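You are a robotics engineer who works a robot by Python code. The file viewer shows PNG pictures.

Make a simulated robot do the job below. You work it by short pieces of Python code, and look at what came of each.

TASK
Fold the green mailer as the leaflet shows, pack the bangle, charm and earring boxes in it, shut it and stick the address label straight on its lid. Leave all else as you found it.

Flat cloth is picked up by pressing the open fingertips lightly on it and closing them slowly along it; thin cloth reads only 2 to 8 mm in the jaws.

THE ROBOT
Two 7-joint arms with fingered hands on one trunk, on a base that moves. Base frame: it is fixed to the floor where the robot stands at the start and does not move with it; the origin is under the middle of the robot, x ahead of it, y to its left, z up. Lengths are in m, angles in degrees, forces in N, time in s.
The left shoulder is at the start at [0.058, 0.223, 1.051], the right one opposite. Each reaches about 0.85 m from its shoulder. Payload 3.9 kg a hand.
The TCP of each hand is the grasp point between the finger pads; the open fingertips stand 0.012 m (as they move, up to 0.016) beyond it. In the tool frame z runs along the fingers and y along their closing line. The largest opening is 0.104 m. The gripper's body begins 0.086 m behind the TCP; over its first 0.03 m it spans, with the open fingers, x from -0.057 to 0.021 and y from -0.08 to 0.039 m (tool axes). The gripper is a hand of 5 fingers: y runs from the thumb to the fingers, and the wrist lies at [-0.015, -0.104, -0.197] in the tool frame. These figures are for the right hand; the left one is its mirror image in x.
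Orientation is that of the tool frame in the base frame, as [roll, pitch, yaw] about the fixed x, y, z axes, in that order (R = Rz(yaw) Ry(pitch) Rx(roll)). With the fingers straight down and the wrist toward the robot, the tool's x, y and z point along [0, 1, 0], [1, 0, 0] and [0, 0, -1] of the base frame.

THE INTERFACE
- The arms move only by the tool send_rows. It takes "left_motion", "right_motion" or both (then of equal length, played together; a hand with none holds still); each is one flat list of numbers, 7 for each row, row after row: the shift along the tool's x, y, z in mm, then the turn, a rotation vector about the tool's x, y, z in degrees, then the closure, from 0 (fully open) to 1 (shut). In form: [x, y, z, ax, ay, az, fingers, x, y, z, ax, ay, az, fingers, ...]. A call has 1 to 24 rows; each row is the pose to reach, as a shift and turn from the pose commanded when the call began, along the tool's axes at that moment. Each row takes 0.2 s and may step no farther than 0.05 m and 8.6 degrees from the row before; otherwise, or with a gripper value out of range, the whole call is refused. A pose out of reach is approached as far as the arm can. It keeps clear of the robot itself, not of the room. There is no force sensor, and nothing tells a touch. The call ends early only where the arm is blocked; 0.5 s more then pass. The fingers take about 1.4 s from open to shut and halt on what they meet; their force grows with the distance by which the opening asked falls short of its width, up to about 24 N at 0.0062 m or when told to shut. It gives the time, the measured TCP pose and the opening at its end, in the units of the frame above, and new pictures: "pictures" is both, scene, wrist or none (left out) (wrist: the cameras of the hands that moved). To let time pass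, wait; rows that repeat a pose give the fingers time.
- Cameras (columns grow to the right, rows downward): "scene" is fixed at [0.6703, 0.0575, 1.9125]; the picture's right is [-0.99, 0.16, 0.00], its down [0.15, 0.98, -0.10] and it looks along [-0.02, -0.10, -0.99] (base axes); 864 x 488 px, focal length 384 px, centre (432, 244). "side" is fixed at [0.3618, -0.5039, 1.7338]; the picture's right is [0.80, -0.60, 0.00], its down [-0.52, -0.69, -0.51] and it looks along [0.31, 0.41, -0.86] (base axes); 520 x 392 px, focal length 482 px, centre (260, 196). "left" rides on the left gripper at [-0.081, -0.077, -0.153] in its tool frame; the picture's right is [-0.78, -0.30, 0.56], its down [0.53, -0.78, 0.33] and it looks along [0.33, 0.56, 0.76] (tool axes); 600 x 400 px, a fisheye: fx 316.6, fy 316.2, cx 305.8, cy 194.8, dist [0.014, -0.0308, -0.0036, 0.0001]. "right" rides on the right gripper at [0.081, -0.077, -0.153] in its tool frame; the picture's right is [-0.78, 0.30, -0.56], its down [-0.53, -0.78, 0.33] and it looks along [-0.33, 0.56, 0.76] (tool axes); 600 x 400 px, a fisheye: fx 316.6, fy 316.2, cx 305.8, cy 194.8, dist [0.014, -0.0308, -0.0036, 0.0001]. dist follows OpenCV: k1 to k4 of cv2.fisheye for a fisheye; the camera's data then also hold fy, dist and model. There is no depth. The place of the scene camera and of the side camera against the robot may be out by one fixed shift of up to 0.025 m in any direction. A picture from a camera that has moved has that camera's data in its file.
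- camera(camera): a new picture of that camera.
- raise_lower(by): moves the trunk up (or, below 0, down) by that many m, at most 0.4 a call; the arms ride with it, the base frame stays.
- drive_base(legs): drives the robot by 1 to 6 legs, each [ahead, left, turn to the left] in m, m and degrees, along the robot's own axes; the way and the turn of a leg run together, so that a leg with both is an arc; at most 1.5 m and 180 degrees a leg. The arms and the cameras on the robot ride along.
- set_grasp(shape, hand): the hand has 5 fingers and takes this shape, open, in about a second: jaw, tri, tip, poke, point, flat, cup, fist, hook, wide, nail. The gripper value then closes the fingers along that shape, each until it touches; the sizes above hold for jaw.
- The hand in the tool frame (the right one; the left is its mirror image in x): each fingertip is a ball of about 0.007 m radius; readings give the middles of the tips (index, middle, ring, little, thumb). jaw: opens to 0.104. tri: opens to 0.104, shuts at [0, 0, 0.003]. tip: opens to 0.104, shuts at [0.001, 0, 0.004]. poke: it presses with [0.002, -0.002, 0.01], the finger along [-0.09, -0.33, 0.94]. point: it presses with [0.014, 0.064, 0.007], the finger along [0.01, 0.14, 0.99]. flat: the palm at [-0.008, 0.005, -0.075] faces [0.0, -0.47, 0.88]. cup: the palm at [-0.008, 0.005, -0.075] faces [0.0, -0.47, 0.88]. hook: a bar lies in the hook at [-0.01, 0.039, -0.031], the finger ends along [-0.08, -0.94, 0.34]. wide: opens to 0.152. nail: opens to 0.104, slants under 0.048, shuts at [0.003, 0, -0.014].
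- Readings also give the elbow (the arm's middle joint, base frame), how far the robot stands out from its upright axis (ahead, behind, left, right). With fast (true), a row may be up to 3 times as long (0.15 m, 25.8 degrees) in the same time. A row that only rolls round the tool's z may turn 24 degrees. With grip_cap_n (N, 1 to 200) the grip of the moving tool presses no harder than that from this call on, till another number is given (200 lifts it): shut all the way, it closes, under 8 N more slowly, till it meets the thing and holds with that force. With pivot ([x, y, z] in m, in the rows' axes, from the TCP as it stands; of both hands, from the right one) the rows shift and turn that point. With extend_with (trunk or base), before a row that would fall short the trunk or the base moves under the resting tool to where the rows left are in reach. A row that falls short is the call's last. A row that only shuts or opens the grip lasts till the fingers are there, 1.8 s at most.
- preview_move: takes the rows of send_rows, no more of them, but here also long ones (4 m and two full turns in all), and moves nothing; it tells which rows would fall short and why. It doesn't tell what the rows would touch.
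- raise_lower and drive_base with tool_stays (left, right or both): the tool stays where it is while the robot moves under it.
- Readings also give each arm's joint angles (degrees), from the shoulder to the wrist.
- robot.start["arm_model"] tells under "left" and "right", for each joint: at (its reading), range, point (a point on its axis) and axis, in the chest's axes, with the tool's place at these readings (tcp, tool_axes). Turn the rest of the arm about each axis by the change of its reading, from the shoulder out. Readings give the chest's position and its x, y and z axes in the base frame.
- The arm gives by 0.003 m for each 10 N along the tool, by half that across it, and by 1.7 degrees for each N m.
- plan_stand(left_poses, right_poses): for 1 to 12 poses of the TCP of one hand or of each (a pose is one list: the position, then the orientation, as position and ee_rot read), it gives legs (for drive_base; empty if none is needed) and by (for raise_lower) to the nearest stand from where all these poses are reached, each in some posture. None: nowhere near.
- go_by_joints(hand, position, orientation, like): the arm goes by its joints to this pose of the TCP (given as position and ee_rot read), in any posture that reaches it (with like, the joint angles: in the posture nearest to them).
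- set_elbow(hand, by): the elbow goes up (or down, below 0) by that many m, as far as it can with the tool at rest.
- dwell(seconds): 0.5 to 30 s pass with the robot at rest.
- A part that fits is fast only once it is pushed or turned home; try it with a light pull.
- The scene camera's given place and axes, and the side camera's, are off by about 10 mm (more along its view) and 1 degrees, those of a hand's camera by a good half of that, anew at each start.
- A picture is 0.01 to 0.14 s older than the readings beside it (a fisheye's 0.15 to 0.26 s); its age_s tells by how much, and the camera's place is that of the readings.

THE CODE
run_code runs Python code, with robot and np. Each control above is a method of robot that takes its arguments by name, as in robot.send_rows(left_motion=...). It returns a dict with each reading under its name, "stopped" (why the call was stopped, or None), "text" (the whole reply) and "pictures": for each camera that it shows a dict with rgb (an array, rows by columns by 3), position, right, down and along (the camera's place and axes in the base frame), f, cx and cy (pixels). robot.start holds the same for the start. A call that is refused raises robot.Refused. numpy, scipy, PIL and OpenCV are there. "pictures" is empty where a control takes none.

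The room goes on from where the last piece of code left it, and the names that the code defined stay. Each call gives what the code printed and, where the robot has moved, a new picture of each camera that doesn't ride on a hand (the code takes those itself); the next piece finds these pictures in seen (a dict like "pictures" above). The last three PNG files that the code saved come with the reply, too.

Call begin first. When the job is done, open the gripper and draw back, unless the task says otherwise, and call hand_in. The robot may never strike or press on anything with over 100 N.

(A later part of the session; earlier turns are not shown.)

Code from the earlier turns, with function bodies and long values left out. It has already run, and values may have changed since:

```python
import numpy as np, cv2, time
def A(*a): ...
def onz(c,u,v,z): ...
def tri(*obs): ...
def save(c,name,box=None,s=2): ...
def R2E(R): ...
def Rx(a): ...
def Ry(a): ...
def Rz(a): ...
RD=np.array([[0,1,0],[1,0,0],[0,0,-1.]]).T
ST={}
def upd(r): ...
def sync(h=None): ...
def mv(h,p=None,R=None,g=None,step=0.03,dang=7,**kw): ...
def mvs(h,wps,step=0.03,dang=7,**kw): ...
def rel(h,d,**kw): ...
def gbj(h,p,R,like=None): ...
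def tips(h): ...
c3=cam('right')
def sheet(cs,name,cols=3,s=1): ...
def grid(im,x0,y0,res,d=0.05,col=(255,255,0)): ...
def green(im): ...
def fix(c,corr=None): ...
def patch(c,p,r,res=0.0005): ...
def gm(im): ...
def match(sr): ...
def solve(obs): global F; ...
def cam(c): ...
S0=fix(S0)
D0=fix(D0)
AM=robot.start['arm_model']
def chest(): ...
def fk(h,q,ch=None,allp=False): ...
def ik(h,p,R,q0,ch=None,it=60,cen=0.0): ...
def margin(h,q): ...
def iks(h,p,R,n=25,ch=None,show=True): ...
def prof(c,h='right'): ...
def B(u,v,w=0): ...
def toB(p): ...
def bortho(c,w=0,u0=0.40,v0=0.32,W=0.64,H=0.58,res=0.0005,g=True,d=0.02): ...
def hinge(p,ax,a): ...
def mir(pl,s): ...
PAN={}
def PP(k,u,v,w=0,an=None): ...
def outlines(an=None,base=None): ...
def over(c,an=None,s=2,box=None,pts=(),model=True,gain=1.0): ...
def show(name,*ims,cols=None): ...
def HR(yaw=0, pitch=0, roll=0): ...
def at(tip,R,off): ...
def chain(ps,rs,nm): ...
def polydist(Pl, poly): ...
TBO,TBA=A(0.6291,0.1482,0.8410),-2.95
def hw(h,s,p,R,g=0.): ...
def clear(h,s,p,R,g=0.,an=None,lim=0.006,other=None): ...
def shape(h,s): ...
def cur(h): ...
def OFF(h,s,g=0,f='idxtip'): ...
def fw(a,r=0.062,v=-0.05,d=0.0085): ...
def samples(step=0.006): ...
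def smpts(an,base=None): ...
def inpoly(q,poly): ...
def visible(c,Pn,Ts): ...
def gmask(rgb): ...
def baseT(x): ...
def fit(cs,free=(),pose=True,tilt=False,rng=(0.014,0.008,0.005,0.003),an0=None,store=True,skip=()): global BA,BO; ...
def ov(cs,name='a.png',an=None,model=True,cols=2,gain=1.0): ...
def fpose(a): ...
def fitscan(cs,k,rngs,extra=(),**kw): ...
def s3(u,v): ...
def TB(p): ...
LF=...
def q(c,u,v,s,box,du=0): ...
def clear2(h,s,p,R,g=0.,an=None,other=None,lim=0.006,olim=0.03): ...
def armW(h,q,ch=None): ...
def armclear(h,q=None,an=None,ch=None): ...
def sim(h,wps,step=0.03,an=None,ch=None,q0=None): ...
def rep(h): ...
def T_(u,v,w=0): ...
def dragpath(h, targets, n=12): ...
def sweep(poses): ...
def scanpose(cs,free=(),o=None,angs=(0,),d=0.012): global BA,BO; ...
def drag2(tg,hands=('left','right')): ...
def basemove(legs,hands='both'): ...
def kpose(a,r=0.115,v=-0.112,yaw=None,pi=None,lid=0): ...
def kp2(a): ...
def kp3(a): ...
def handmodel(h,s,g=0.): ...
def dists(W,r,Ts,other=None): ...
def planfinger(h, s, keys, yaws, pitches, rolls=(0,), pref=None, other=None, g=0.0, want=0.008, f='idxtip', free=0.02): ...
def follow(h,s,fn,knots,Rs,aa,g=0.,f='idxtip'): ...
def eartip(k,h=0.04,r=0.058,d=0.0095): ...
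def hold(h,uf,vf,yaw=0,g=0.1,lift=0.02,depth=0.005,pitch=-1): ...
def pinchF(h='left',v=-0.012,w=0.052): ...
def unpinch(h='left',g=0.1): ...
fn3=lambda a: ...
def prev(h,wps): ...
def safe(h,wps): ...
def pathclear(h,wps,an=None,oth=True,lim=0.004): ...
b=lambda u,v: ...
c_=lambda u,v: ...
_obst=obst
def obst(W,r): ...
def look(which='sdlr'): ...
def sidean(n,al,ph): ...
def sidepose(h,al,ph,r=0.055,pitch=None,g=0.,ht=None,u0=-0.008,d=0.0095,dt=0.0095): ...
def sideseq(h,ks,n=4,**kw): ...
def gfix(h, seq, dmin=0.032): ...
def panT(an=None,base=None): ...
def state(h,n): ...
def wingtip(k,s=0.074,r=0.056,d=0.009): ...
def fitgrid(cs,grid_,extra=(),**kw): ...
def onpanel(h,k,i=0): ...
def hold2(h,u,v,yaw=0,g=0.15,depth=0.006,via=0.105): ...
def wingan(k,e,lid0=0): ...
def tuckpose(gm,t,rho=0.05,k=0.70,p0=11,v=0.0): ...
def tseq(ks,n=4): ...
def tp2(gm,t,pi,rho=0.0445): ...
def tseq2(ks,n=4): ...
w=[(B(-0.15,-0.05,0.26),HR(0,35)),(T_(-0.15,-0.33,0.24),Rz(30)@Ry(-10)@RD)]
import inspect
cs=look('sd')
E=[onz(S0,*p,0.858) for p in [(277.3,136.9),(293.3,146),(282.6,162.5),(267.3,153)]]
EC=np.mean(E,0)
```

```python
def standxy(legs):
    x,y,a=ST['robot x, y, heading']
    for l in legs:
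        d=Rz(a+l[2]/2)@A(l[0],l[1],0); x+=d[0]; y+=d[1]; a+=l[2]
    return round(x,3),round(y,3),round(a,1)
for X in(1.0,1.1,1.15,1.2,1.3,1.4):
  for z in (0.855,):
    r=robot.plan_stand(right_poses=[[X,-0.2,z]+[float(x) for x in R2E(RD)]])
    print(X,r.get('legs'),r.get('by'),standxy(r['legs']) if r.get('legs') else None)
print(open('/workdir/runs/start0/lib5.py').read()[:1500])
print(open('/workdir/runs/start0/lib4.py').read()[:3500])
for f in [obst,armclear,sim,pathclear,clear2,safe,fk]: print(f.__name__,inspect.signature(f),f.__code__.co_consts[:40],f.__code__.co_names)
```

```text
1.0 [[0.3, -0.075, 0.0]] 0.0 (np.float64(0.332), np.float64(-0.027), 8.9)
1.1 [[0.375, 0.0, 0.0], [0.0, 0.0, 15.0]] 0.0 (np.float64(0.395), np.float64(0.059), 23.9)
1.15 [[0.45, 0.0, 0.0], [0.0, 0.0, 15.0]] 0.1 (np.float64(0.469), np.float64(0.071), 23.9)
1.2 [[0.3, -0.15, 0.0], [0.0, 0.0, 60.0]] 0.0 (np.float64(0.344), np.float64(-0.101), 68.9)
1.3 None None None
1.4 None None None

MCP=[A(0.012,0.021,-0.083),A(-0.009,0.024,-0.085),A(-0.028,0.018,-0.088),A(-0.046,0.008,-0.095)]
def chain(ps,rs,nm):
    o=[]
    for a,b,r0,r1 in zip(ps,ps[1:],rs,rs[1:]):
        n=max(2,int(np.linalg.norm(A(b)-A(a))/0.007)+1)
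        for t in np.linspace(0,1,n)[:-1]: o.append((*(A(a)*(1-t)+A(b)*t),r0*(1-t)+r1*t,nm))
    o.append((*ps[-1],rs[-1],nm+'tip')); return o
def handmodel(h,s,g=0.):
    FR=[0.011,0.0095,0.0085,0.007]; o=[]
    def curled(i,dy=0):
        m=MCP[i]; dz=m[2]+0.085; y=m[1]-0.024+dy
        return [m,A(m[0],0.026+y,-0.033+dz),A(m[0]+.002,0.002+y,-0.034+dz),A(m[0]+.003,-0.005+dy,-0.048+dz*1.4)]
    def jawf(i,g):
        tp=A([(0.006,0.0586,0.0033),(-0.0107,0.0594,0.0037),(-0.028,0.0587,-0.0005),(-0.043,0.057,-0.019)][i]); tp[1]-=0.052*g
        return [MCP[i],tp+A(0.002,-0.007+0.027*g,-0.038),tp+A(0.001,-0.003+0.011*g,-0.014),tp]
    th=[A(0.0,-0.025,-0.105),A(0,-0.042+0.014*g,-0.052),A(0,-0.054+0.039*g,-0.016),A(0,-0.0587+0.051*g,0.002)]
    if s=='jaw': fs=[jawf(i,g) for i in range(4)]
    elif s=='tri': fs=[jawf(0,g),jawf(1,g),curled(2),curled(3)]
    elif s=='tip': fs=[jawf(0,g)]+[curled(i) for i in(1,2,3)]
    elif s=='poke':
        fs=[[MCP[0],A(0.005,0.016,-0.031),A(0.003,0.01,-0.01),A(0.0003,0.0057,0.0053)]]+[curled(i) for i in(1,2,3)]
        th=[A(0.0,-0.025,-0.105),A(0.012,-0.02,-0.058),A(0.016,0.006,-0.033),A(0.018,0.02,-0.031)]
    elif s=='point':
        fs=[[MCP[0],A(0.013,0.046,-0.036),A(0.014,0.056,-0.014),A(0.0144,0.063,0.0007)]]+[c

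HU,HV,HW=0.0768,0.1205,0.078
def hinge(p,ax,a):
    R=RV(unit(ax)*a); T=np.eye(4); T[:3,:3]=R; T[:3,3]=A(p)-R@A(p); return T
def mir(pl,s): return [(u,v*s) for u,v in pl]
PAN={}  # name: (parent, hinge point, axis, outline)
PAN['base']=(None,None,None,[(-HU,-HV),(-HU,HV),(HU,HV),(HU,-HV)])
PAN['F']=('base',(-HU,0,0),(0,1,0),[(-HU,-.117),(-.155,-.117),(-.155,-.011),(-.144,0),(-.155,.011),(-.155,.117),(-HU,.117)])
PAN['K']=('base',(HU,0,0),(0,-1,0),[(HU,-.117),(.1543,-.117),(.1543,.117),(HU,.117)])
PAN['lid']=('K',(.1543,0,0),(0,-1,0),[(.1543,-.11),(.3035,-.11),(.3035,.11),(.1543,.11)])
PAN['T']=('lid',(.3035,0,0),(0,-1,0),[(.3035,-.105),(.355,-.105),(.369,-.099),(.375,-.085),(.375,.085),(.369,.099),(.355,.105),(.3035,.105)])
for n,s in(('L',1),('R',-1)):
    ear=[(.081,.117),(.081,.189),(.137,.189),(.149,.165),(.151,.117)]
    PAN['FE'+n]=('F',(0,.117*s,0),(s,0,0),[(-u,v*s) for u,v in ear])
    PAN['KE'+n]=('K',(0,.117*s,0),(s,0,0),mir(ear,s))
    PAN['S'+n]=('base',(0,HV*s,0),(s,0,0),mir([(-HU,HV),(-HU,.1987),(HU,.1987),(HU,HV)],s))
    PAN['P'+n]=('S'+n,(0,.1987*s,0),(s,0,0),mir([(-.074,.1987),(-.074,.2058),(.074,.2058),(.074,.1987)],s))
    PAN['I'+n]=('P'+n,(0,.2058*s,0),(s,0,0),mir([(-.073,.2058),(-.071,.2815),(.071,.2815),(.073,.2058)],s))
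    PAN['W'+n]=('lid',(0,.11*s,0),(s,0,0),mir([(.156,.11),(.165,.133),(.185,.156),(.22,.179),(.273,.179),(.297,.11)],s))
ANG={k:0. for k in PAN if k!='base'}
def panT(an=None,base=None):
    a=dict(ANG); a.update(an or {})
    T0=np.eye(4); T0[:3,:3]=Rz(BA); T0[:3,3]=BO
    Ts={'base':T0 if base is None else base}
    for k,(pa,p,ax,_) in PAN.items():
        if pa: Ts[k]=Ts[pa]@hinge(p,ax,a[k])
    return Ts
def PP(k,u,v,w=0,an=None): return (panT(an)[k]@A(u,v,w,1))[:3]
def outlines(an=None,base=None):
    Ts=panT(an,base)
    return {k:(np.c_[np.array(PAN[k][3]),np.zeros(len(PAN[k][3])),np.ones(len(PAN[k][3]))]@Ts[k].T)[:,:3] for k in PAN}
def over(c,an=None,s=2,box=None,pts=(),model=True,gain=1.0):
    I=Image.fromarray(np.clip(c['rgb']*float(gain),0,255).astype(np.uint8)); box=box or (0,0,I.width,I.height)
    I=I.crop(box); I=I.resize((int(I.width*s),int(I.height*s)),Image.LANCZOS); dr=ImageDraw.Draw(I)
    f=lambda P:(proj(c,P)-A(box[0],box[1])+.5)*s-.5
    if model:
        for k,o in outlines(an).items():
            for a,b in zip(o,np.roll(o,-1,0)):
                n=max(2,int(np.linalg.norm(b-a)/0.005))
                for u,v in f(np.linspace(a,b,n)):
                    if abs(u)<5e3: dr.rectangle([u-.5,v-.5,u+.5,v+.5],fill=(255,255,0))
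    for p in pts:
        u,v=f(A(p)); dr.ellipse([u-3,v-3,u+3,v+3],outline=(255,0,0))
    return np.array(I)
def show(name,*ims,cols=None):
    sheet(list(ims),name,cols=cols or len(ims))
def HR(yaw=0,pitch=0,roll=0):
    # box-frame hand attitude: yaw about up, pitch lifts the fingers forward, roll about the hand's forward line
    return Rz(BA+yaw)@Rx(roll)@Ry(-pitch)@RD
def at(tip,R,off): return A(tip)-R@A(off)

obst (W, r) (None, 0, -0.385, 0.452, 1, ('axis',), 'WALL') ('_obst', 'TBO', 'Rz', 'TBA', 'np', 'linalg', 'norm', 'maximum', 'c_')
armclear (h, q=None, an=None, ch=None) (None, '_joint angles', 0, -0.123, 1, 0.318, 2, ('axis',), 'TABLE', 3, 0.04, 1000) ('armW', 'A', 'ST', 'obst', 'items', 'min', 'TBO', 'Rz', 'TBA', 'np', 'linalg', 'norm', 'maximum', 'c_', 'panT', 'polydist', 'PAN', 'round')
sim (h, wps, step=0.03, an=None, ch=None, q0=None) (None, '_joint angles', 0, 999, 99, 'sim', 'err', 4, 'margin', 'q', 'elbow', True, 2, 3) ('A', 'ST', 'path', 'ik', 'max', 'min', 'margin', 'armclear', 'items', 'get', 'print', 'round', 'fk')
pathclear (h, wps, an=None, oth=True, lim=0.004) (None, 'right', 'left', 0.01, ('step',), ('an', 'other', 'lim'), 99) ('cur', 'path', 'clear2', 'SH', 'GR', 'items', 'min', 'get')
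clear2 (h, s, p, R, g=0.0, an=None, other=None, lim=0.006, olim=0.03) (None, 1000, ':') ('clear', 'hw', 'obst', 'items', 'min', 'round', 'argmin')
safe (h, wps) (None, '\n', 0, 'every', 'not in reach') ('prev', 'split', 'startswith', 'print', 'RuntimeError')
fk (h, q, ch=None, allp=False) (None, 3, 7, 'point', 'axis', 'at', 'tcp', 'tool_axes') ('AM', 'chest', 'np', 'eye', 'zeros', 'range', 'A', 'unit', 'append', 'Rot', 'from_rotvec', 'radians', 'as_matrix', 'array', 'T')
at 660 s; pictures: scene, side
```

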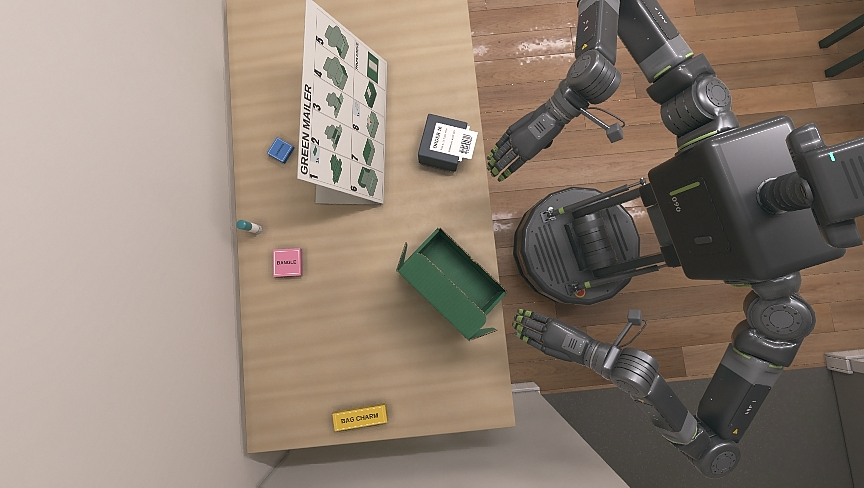

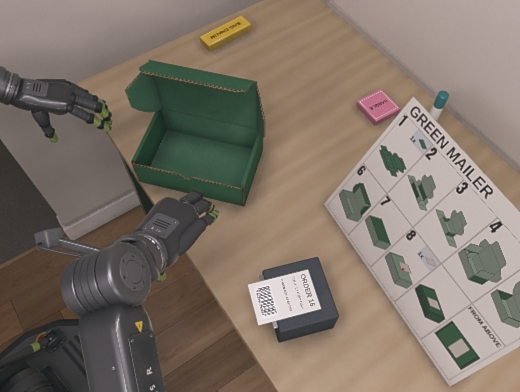

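```python
R1=Rz(80)@Ry(-25)@RD
w=[(A(0.36,-0.33,1.0),Rz(50)@Ry(-10)@RD),(A(0.33,-0.45,0.85),Rz(70)@Ry(-15)@RD),(A(0.30,-0.45,0.68),R1)]
sim('right',w); print(pathclear('right',w)); print(prev('right',w)[:400])
```

```text
sim right err 0.0536 margin 0 {} q [  98.   99. -147.   83.  164.  -62. -138.] elbow [ 0.0956 -0.5443  1.115 ]
{}
every row is in reach
right fingertips at the last pose, as now bent (base frame): [[0.303, -0.398, 0.697], [0.321, -0.396, 0.7], [0.337, -0.4, 0.704], [0.349, -0.415, 0.716], [0.291, -0.501, 0.651]]
at 662 s; pictures: scene, side
```

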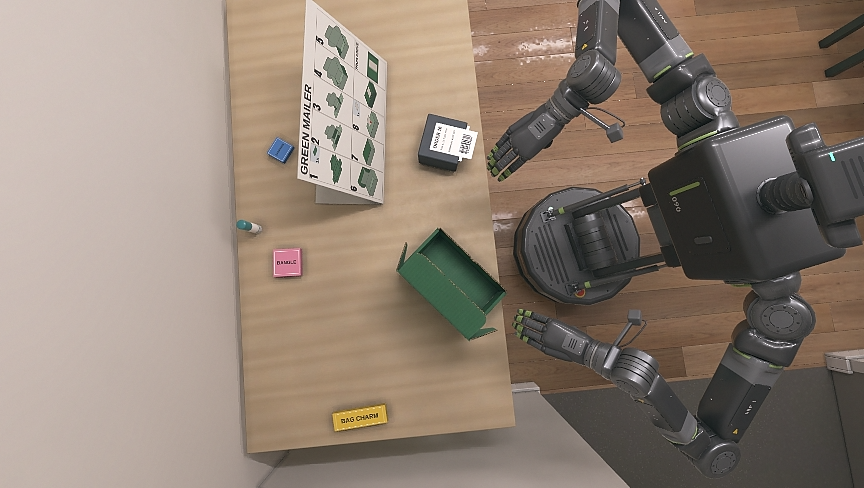

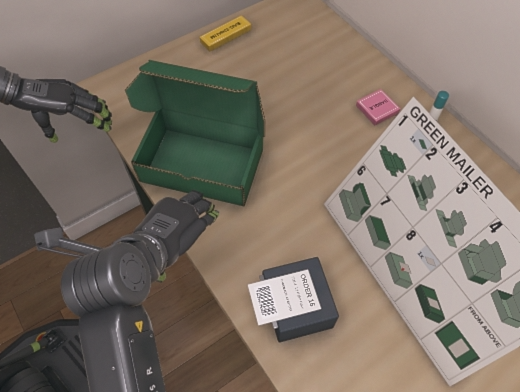

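```python
mv('right',A(0.36,-0.36,1.0),Rz(30)@Ry(-10)@RD)
r=upd(robot.set_elbow(hand='right',by=-0.2)); print(r['stopped'],ST['right_joint angles'],ST['right_elbow'])
R1=Rz(75)@Ry(-25)@RD
w=[(A(0.35,-0.42,0.85),Rz(60)@Ry(-20)@RD),(A(0.33,-0.40,0.70),R1)]
sim('right',w); safe('right',w)
mvs('right',w[:1]); c1=look('r')[0]
mvs('right',w[1:]); c2=look('r')[0]
save(c1,'a.png',None,2); save(c2,'b.png',None,2)
```

```text
right B [-0.4807 -0.1658  0.1534] err [-1.6  1.1 -4.6] 0.0 w 0.1031 q [106. 125. -87. 136. 103. -57. -12.] {}
None [168.8, 134.4, -116.8, 135.5, 88.0, -99.8, -7.7] [0.0761, -0.4694, 0.9221]
sim right err 0.0001 margin 0 {} q [ 165.  147. -141.   78.   98. -101. -101.] elbow [ 0.0442 -0.4163  0.8766]
right B [-0.5232 -0.2099  0.007 ] err [ 1.7  0.2 -1. ] 0.4 w 0.1031 q [ 142.  134. -128.  103.  115.  -81.  -74.] {}
right B [-0.5275 -0.1811 -0.143 ] err [ 0.7  0.4 -1. ] 0.2 w 0.1031 q [ 160.  142. -147.   79.  106.  -93. -103.] {}
at 674 s; pictures: scene, side, a.png, b.png
```

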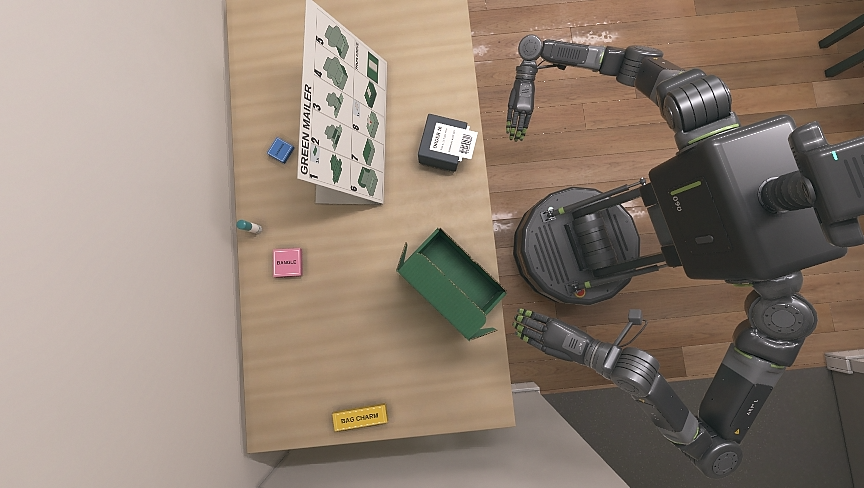

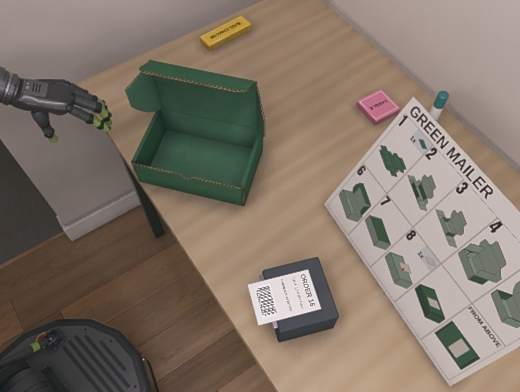

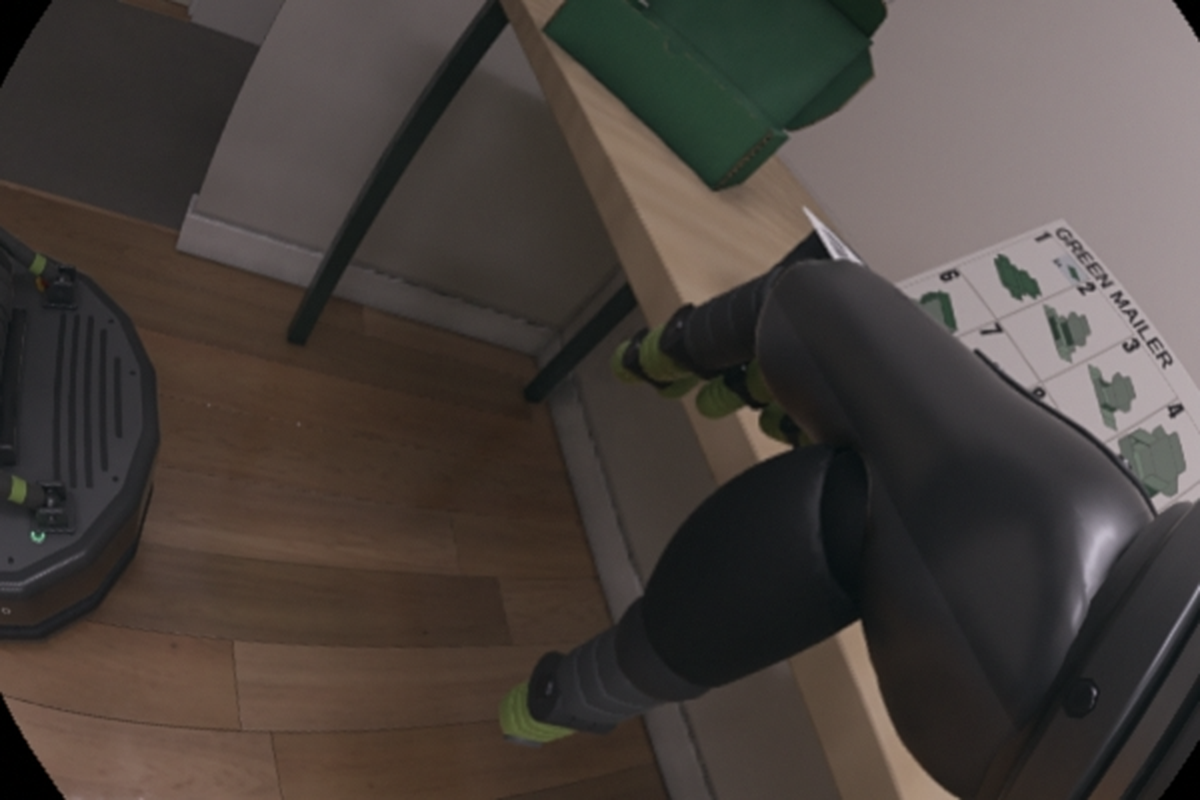

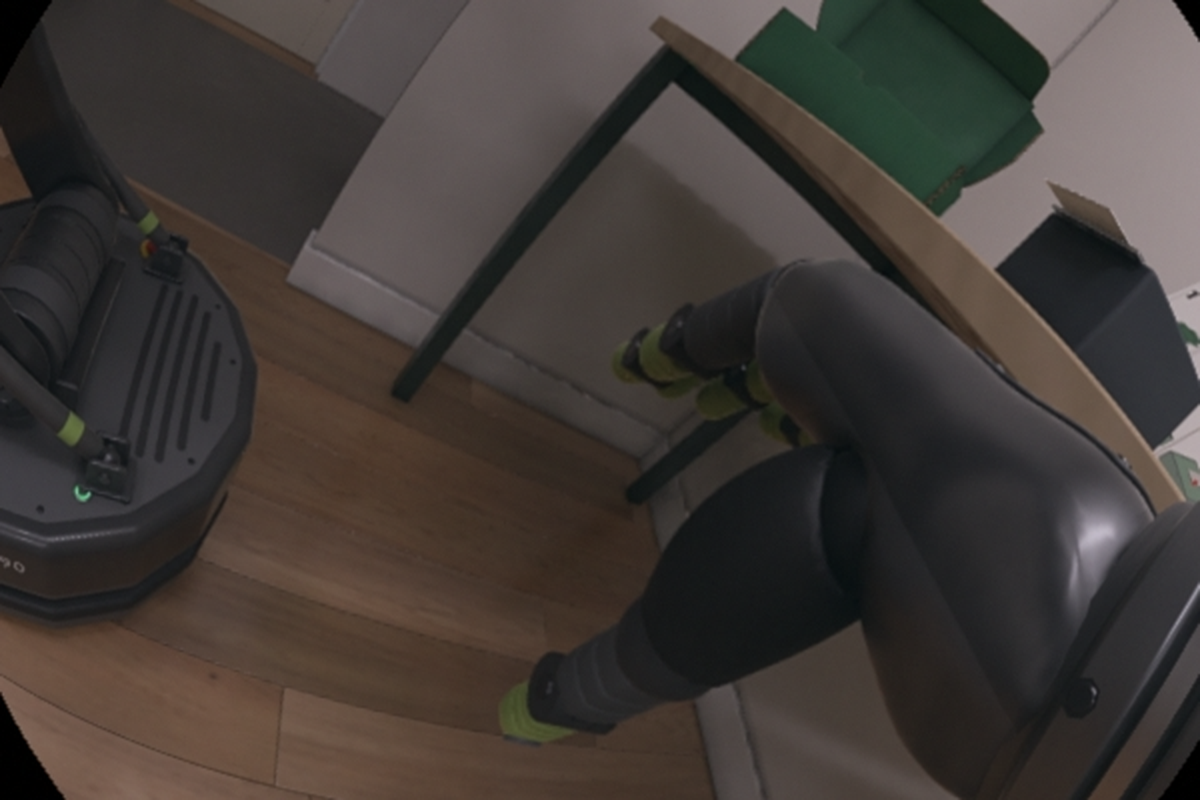

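```python
R2=Rz(135)@Ry(-45)@RD
w=[(A(0.27,-0.33,0.76),R2)]
sim('right',w); print(prev('right',w)[:300])
safe('right',w); mvs('right',w); c3=look('r')[0]; save(c3,'a.png',None,2); print(c3['position'],c3['along'])
```

```text
sim right err 0.175 margin 0 {} q [ 170.  147. -147.   98.  111. -115.  -93.] elbow [ 0.066  -0.411   0.8701]
right hand would fall short: row 1 (row 1: joint 1, 3 at its end (1 is at the shoulder); short by 0.081 m and 47.0 degrees; another posture of the arm reaches the last pose; with extend_with the robot looks for a place from which the rows are in reach)
right fingertips at the last pose, as now bent 
right hand would fall short: row 1 (row 1: joint 1, 3 at its end (1 is at the shoulder); short by 0.081 m and 47.0 degrees; another posture of the arm reaches the last pose; with extend_with the robot looks for a place from which the rows are in reach)
Traceback (most recent call last):
  File "code104", line 4, in <module>
    safe('right',w); mvs('right',w); c3=look('r')[0]; save(c3,'a.png',None,2); print(c3['position'],c3['along'])
    ~~~~^^^^^^^^^^^
  File "code55", line 10, in safe
    if not t.startswith('every'): print(t); raise RuntimeError('not in reach')
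                                            ^^^^^^^^^^^^^^^^^^^^^^^^^^^^^^^^^^
RuntimeError: not in reach
at 676 s; pictures: scene, side
```

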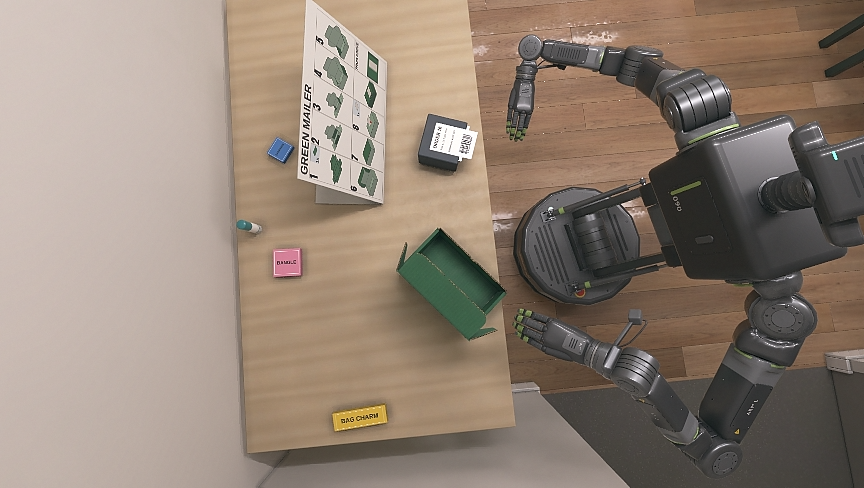

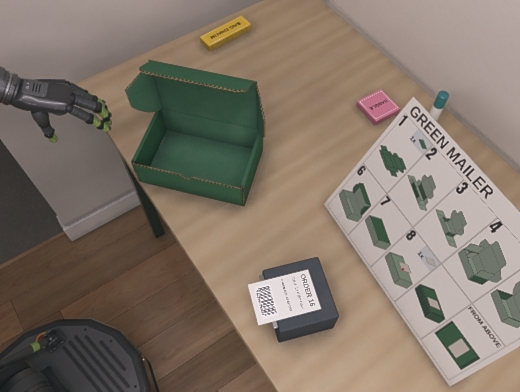

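```python
basemove([[-0.2,0,0]],None)
bx=A(*ST['robot x, y, heading'][:2],0); ba=ST['robot x, y, heading'][2]
for p,R in [(A(0.30,-0.30,0.80),Rz(125)@Ry(-45)@RD),(A(0.33,-0.25,0.85),Rz(140)@Ry(-45)@RD)]:
    print(p); o=iks('right',bx+Rz(ba)@p,Rz(ba)@R,show=4)
```

```text
base None [-0.1722, -0.032, 8.8]
[ 0.3 -0.3  0.8]
11 [  69.   58. -105.   67.  -21.  104.   48.] elbow [ 0.1  -0.49  1.05] wrist [ 0.33 -0.43  0.87]
5 [  47.   57.  -66.   67.  144. -110. -120.] elbow [ 0.06 -0.49  1.  ] wrist [ 0.33 -0.43  0.87]
4 [  45.   57.  -63.   67.  143. -111. -119.] elbow [ 0.06 -0.49  0.99] wrist [ 0.33 -0.43  0.87]
2 [ 39.  54. -51.  67. -42. 113.  65.] elbow [ 0.05 -0.48  0.97] wrist [ 0.33 -0.43  0.87]
[ 0.33 -0.25  0.85]
2 [  96.   38. -145.   67.   -2.  107.   36.] elbow [ 0.18 -0.4   1.13] wrist [ 0.38 -0.33  0.92]
1 [ 67.  48. -86.  67. -30. 114.  62.] elbow [ 0.13 -0.45  1.03] wrist [ 0.38 -0.33  0.92]
1 [  67.   48.  -86.   67.  149. -114. -118.] elbow [ 0.13 -0.45  1.03] wrist [ 0.38 -0.33  0.92]
1 [  66.   48.  -85.   67.  149. -114. -118.] elbow [ 0.13 -0.45  1.03] wrist [ 0.38 -0.33  0.92]
at 681 s; pictures: scene, side
```

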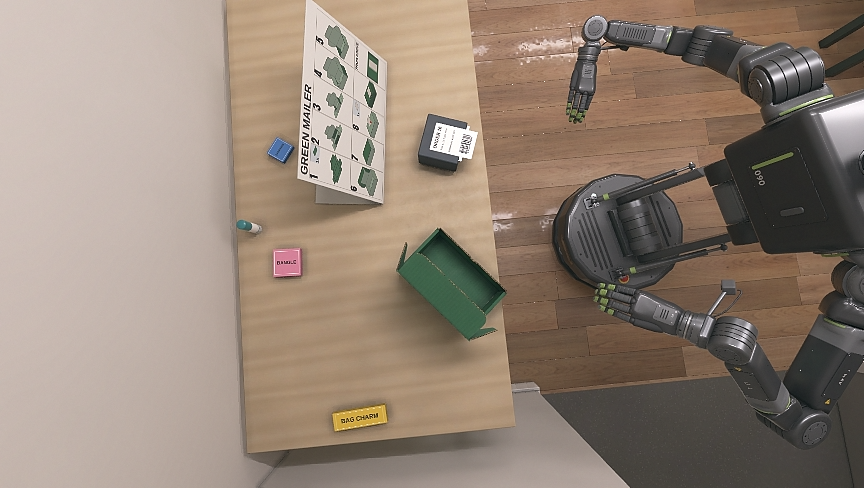

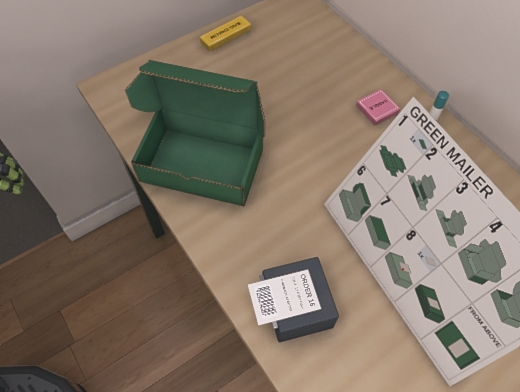

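```python
def RB(x,y,z):
    b=ST['robot x, y, heading']; return A(b[0],b[1],0)+Rz(b[2])@A(x,y,z)
def RR(): return Rz(ST['robot x, y, heading'][2])
p=RB(0.27,-0.30,0.85); R=RR()@Rz(105)@Ry(-50)@RD
q,e=ik('right',p,R,A(60,55,-70,80,130,-95,-100)); print(q,e)
gbj('right',p,R,like=q)
c3=look('r')[0]; print(c3['position'],c3['along'])
pts=[RB(x,0,z) for x in(0,0.1,0.2) for z in(0.6,0.7,0.84,0.9,1.0,1.1)]
show('a.png',over(c3,model=False,pts=pts,gain=1.6))
```

```text
[  36.0195   75.7962  -64.0917   86.6039  163.4172  -91.8664 -121.2921] 4.31238228258815e-06
right B [-0.6087  0.0237  0.0076] err [ 0.9  0.2 -0.4] 0.3 w 0.1031 q [  38.   77.  -66.   87.  164.  -91. -122.] {}
[ 0.1353 -0.464   0.8861] [-0.0727  0.9962 -0.0484]
at 689 s; pictures: scene, side, a.png
```

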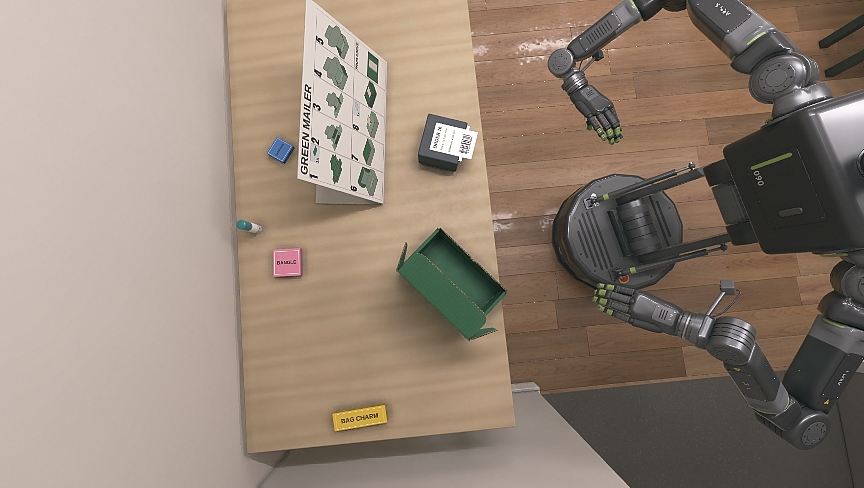

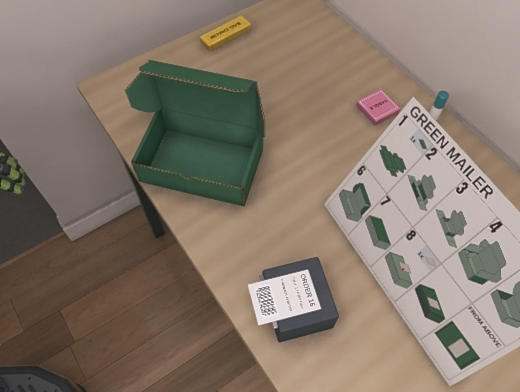

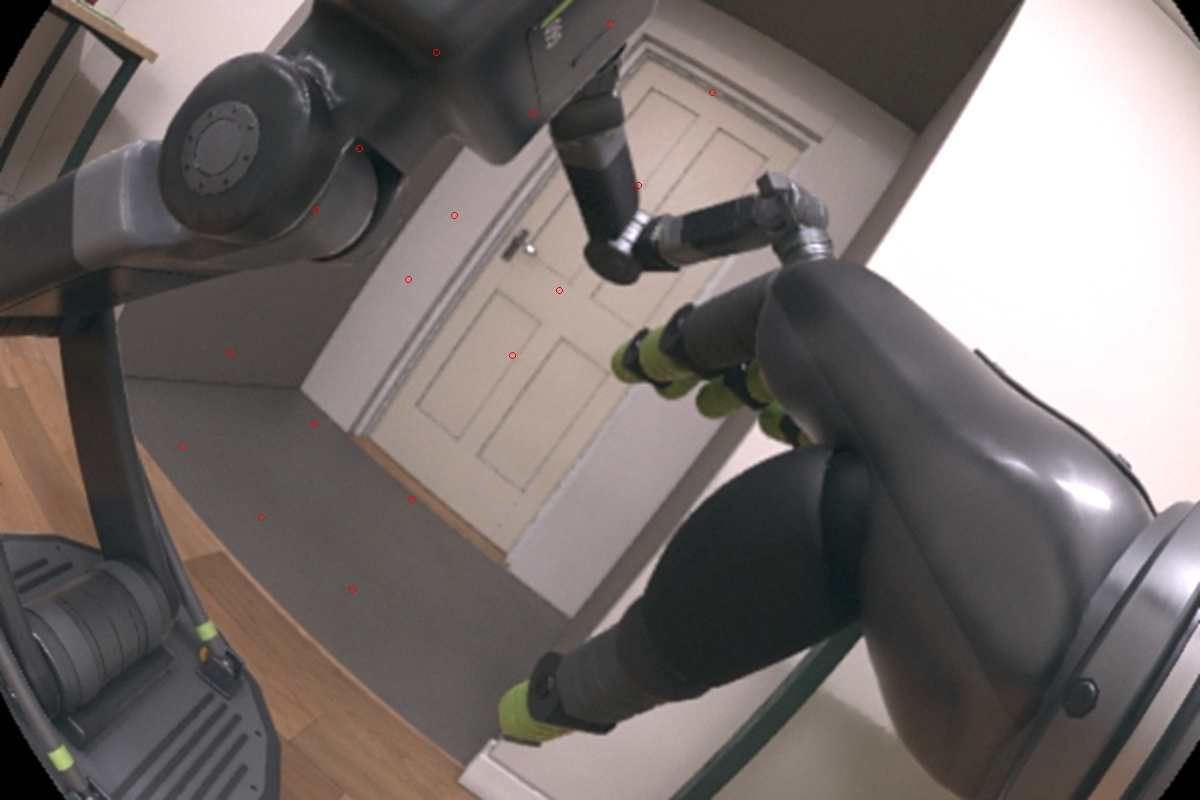

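```python
def chinfo():
    b=ST['robot x, y, heading']; c=Rz(-b[2])@(A(ST['chest position'])-A(b[0],b[1],0)); ax=A(ST['chest axes'])
    print('chest rel',c,'pitch',round(np.degrees(np.arcsin(-ax[0][2])),1),ST['trunk travel left (down, up)'],'base',b)
chinfo()
r=upd(robot.raise_lower(by=0.13)); print(r['stopped']); sync(); chinfo()
c4=look('r')[0]
pts=[RB(x,0,z) for x in(0,0.1,0.2) for z in(0.6,0.7,0.84,0.9,1.0,1.1)]
show('a.png',over(c4,model=False,pts=pts,gain=1.6))
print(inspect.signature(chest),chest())
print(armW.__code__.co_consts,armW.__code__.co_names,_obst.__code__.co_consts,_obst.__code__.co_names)
```

```text
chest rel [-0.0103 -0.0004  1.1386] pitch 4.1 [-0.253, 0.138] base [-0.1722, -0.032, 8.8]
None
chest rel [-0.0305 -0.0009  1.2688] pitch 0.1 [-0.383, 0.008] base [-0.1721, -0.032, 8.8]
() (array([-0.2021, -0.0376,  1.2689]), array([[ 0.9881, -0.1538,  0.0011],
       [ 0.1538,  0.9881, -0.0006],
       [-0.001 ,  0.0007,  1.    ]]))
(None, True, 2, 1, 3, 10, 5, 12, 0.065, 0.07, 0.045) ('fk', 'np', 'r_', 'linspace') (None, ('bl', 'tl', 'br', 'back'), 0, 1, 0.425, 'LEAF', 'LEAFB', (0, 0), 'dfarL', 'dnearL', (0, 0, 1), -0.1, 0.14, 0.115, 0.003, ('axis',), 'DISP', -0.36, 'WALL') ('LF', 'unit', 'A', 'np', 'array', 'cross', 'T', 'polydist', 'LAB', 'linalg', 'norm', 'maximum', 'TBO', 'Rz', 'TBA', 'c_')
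at 694 s; pictures: scene, side, a.png
```

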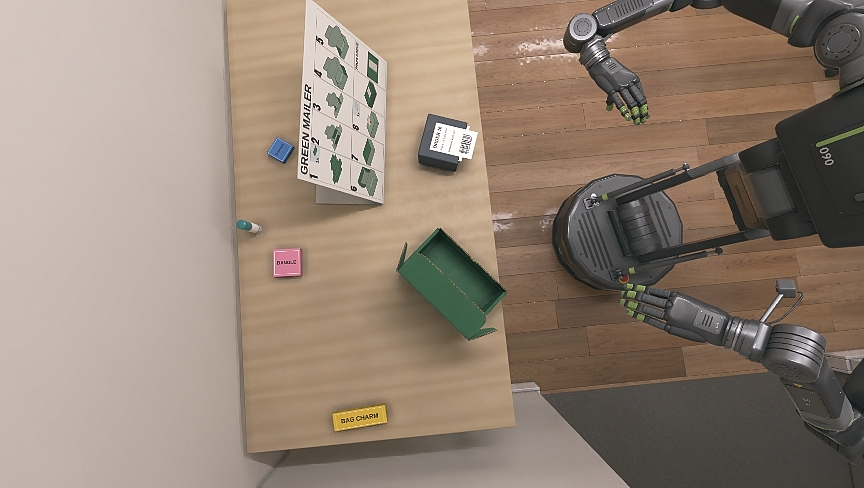

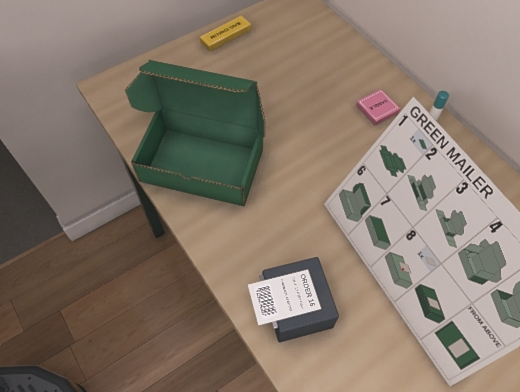

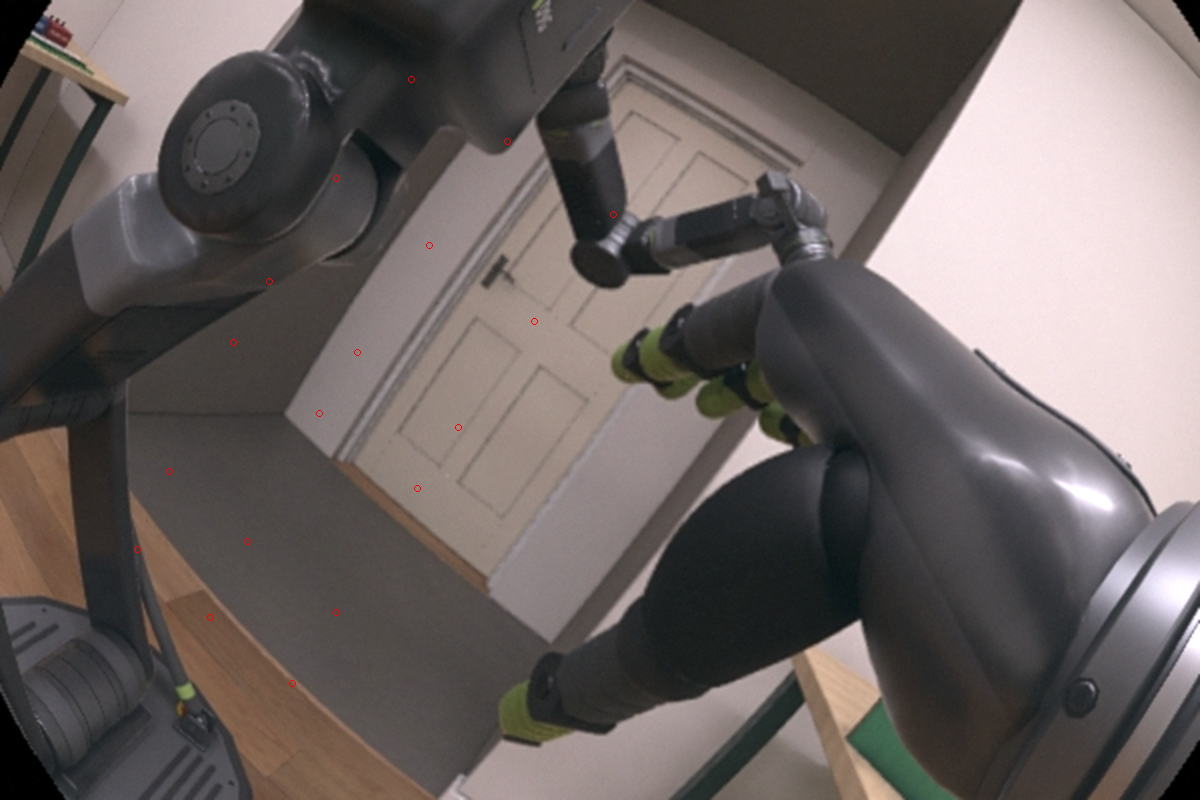

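```python
print(tri((S0,256,228.5),(D0,435,118)), tri((S0,242,224.5),(D0,442.5,94.5)))
GLUE=A(1.165,-0.15,0.84)
show('a.png',over(S0,model=False,s=8,box=(225,205,315,290)),over(D0,model=False,s=8,box=(350,70,460,155)))
t=time.time(); q,e=ik('left',A(0.3,0.2,1.0),RD,A(ST['left_joint angles'])); print(time.time()-t)
W,r=armW('left',A(ST['left_joint angles']))[:2] if isinstance(armW('left',A(ST['left_joint angles'])),tuple) else (None,None)
print(W,r); print(fk('left',A(ST['left_joint angles']),None,True)[2])
M,nm=handmodel('right','tri',0.4); print([(n,m.round(3)) for n,m in zip(nm,M) if not n.startswith(('idx','mid','th','ring','lit'))][:200:3])
```

```text
(array([ 1.1528, -0.1619,  0.8512]), [0.0039, 0.0039]) (array([ 1.1476, -0.1584,  0.9342]), [0.0008, 0.0008])
0.003580808639526367
[[-0.1989  0.1895  1.2692]
 [-0.1832  0.2192  1.255 ]
 [-0.1675  0.2489  1.2407]
 [-0.1518  0.2785  1.2265]
 [-0.1361  0.3082  1.2123]
 [-0.1204  0.3379  1.1981]
 [-0.1047  0.3676  1.1839]
 [-0.089   0.3973  1.1697]
 [-0.0733  0.427   1.1555]
 [-0.0576  0.4566  1.1412]
 [-0.0576  0.4566  1.1412]
 [-0.0406  0.4387  1.1535]
 [-0.0236  0.4208  1.1657]
 [-0.0066  0.4029  1.178 ]
 [ 0.0103  0.385   1.1902]
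 [ 0.0273  0.3671  1.2025]
 [ 0.0443  0.3492  1.2147]
 [ 0.0613  0.3312  1.227 ]
 [ 0.0783  0.3133  1.2392]
 [ 0.0953  0.2954  1.2515]
 [ 0.1123  0.2775  1.2637]
 [ 0.1292  0.2596  1.276 ]] [0.065  0.0656 0.0661 0.0667 0.0672 0.0678 0.0683 0.0689 0.0694 0.07   0.07   0.0677 0.0655 0.0632 0.0609 0.0586 0.0564 0.0541 0.0518 0.0495 0.0473 0.045 ]
[[-0.1882  0.1208  1.2693]
 [-0.1989  0.1895  1.2692]
 [-0.162   0.2713  1.2291]
 [-0.0576  0.4566  1.1412]
 [ 0.0133  0.401   1.1818]
 [ 0.1292  0.2596  1.276 ]
 [ 0.1658  0.2366  1.242 ]]
[('palm', array([ 0.012,  0.016, -0.087,  0.015])), ('palm', array([ 0.008, -0.003, -0.099,  0.017])), ('palm', array([ 0.004, -0.022, -0.11 ,  0.019])), ('palm', array([-0.009,  0.019, -0.089,  0.015])), ('palm', array([-0.01 , -0.001, -0.1  ,  0.017])), ('palm', array([-0.011, -0.022, -0.111,  0.019])), ('palm', array([-0.028,  0.013, -0.092,  0.015])), ('palm', array([-0.026, -0.008, -0.103,  0.017])), ('palm', array([-0.024, -0.028, -0.114,  0.019])), ('palm', array([-0.044, -0.003, -0.102,  0.016])), ('palm', array([-0.038, -0.022, -0.112,  0.018])), ('wrist', array([-0.015, -0.05 , -0.127,  0.036])), ('wrist', array([-0.015, -0.064, -0.145,  0.039])), ('wrist', array([-0.015, -0.077, -0.162,  0.041])), ('wrist', array([-0.015, -0.09 , -0.18 ,  0.044])), ('wristtip', array([-0.015, -0.104, -0.197,  0.047])), ('cam', array([ 0.034, -0.08 , -0.16 ,  0.013])), ('cam', array([ 0.056, -0.081, -0.161,  0.018])), ('cam', array([ 0.078, -0.082, -0.162,  0.022]))]
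at 694 s; pictures: a.png
```

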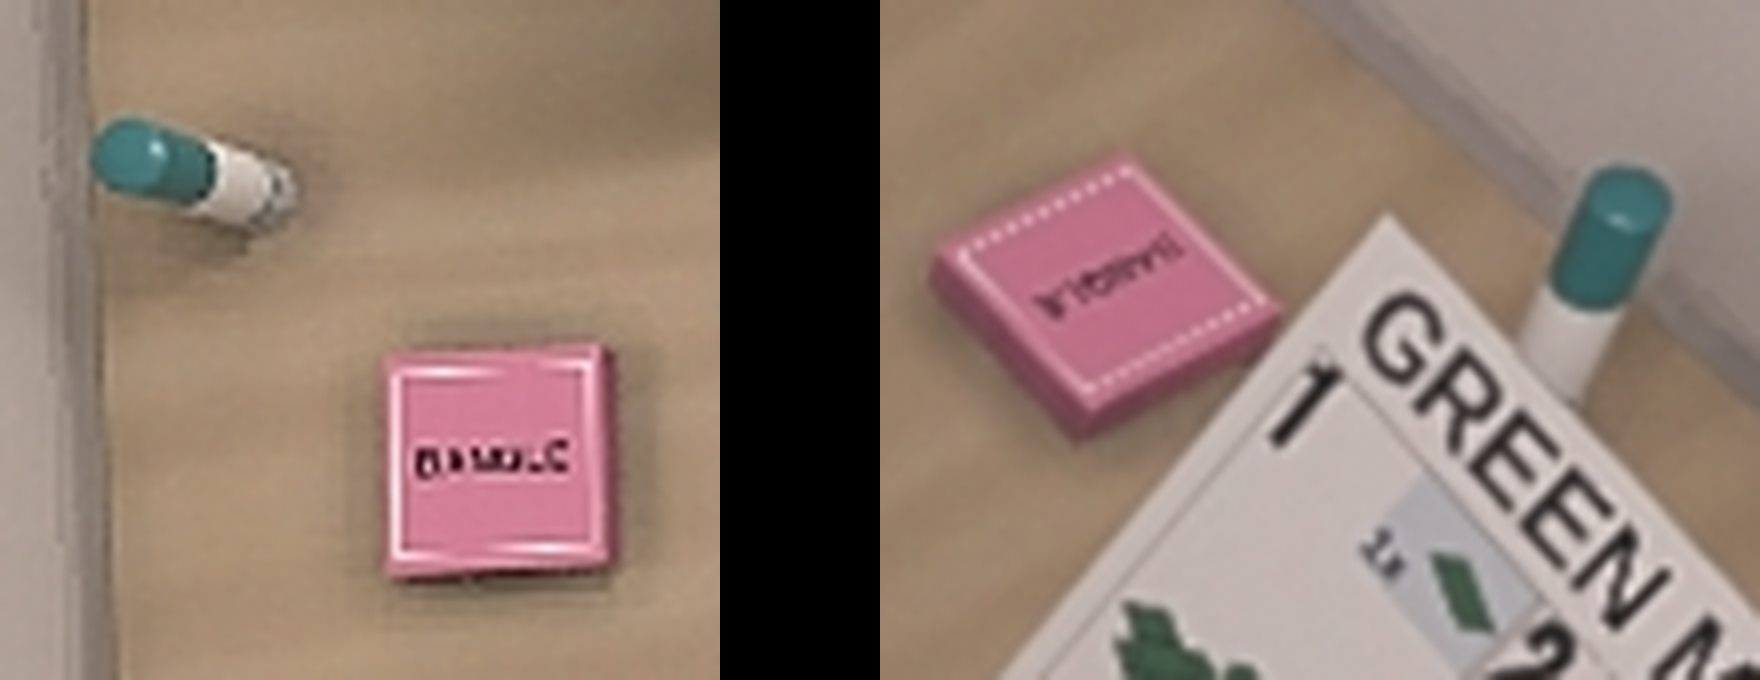

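```python
GLUE=A(1.149,-0.160,0.84)
if '_obst2' not in globals(): _obst2=obst
def obst(W,r):
    o=_obst2(W,r)
    o['GLUE']=np.hypot(np.maximum(0,np.linalg.norm(W[:,:2]-GLUE[:2],axis=1)-0.014),np.maximum(0,W[:,2]-0.942))-r
    o['BACKW']=0.585-((W-TBO)@Rz(TBA))[:,0]-r
    return o
print(TB if not callable(TB) else '', [((onz(S0,u,v,0.84)-TBO)@Rz(TBA)).round(3) for u,v in[(236,230),(247,450),(228,10)]])
def chat(x,y,a,z=1.269,dx=-0.0305,pit=0.):
    return (A(x,y,0)+Rz(a)@A(dx,0,z),Rz(a)@Ry(pit))
def aclr(h,q,ch,Ts=None):
    W,r=armW(h,q,ch); d={k:v.min() for k,v in obst(W,r).items()}
    Ts=Ts or panT(); d['BOX']=min((polydist((W-Ts[k][:3,3])@Ts[k][:3,:3],PAN[k][3])-r).min() for k in('lid','T','WL','WR','F'))
    return d
def hclr(h,s,p,R,g):
    W,r,_=hw(h,s,p,R,g); return {k:v.min() for k,v in obst(W,r).items()}
def search(h,p,Rs,bases,n=10,top=6,s='tri',g=0.2,cap=0.07):
    rg=np.array(AM[h]['range']); out=[]; Ts=panT(); rs=np.random.RandomState(1)
    for nm,R in Rs:
        hc=min(hclr(h,s,p,R,g).values()); wr=p+R@A(-0.015*(1 if h=='right' else -1),-0.104,-0.197)
        for b in bases:
            ch=chat(*b); sh=ch[0]+ch[1]@A(0.038,0.224*(1 if h=='left' else -1),0); D=np.linalg.norm(wr-sh)
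            if D>0.66 or D<0.3: continue
            best=None
            for i in range(n):
                q0=A(80,35,-60,60,70,-60,0)+rs.randn(7)*A(25,15,50,10,50,30,50)
                q,e=ik(h,p,R,np.clip(q0,rg[:,0],rg[:,1]),ch,it=25)
                if e>1e-3: continue
                d=aclr(h,q,ch,Ts); m=margin(h,q).min(); sc=min(min(d.values()),hc,cap)*1000+min(m,20)
                if best is None or sc>best[0]: best=(sc,nm,b,round(D,2),q.round(0),round(m),min(d,key=d.get),round(min(d.values())*1000),round(hc*1000))
            if best: out.append(best)
    out.sort(key=lambda t:-t[0])
    for o in out[:top]: print(h,*o[1:])
    return out
def GA(yaw,pitch=0,roll=0): return Rz(yaw)@Rx(roll)@Ry(-pitch)@RD
pE=A(1.055,-0.372,0.853)
t=time.time()
oR=search('right',pE,[((50.5,-5,ro),GA(50.5,-5,ro)) for ro in(0,12,25)],[(0.42,y,a) for y in(-0.35,-0.25,-0.15) for a in(0,20,35)],top=8)
oL=search('left',pE,[((-39.5,-5,ro),GA(-39.5,-5,ro)) for ro in(0,-12,-25)],[(0.42,y,a) for y in(-0.5,-0.4,-0.3,-0.2) for a in(0,-20,-35)],top=8)
print(time.time()-t)
```

```text
[array([ 0.597, -0.284, -0.001]), array([ 0.595,  0.311, -0.001]), array([ 0.589, -0.949, -0.001])]
right (50.5, -5, 25) (0.42, -0.35, 35) 0.57 [  87.   47. -146.   56.   13.   38.  114.] 1 LEAFB 32 44
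right (50.5, -5, 12) (0.42, -0.35, 35) 0.54 [  74.   59. -108.   70.  120.  -28.  -21.] 39 LEAFB 9 30
right (50.5, -5, 12) (0.42, -0.25, 35) 0.54 [  76.   69. -115.   70.  138.  -30.  -43.] 26 LEAFB 5 30
right (50.5, -5, 12) (0.42, -0.15, 35) 0.56 [ 93.  35. 146.  63.  88.  63.  66.] 1 LEAFB 22 30
right (50.5, -5, 0) (0.42, -0.25, 35) 0.5 [  71.   72. -105.   81.   95.  -25.  -10.] 42 LEAFB -7 -3
right (50.5, -5, 0) (0.42, -0.15, 35) 0.52 [  87.   79. -128.   77.  131.  -22.  -47.] 19 LEAFB -7 -3
right (50.5, -5, 0) (0.42, -0.35, 20) 0.56 [  78.   35. -112.   62.   99.  -28.   -6.] 35 LEAFB -15 -3
right (50.5, -5, 0) (0.42, -0.25, 20) 0.55 [  81.   47. -118.   66.  115.  -26.  -25.] 29 LEAFB -15 -3
left (-39.5, -5, -25) (0.42, -0.2, -35) 0.59 [  70.   33. -100.   48.  121.  -29.   -3.] 43 LEAFB -1 45
left (-39.5, -5, -25) (0.42, -0.3, -35) 0.56 [ 54.  48. -72.  61. 102. -37.  -2.] 59 LEAFB -7 45
left (-39.5, -5, -25) (0.42, -0.4, -35) 0.55 [ 55.  61. -82.  66. 122. -34. -18.] 42 LEAFB -19 45
left (-39.5, -5, -12) (0.42, -0.2, -35) 0.58 [  81.   30. -122.   56.  105.  -22.   23.] 25 LEAFB -24 23
left (-39.5, -5, -12) (0.42, -0.3, -35) 0.54 [  77.   47. -112.   70.   92.  -24.   23.] 35 LEAFB -25 23
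left (-39.5, -5, 0) (0.42, -0.3, -35) 0.52 [  85.   43. -124.   75.   66.  -27.   51.] 23 LEAFB -27 3
left (-39.5, -5, -12) (0.42, -0.4, -35) 0.52 [  81.   60. -120.   76.  107.  -19.    5.] 27 LEAFB -28 23
left (-39.5, -5, -25) (0.42, -0.3, -20) 0.62 [ 68.  21. -91.  34. 123. -42. -21.] 32 LEAFB -31 45
4.242521047592163
at 694 s; pictures: none, as the robot has not moved
```

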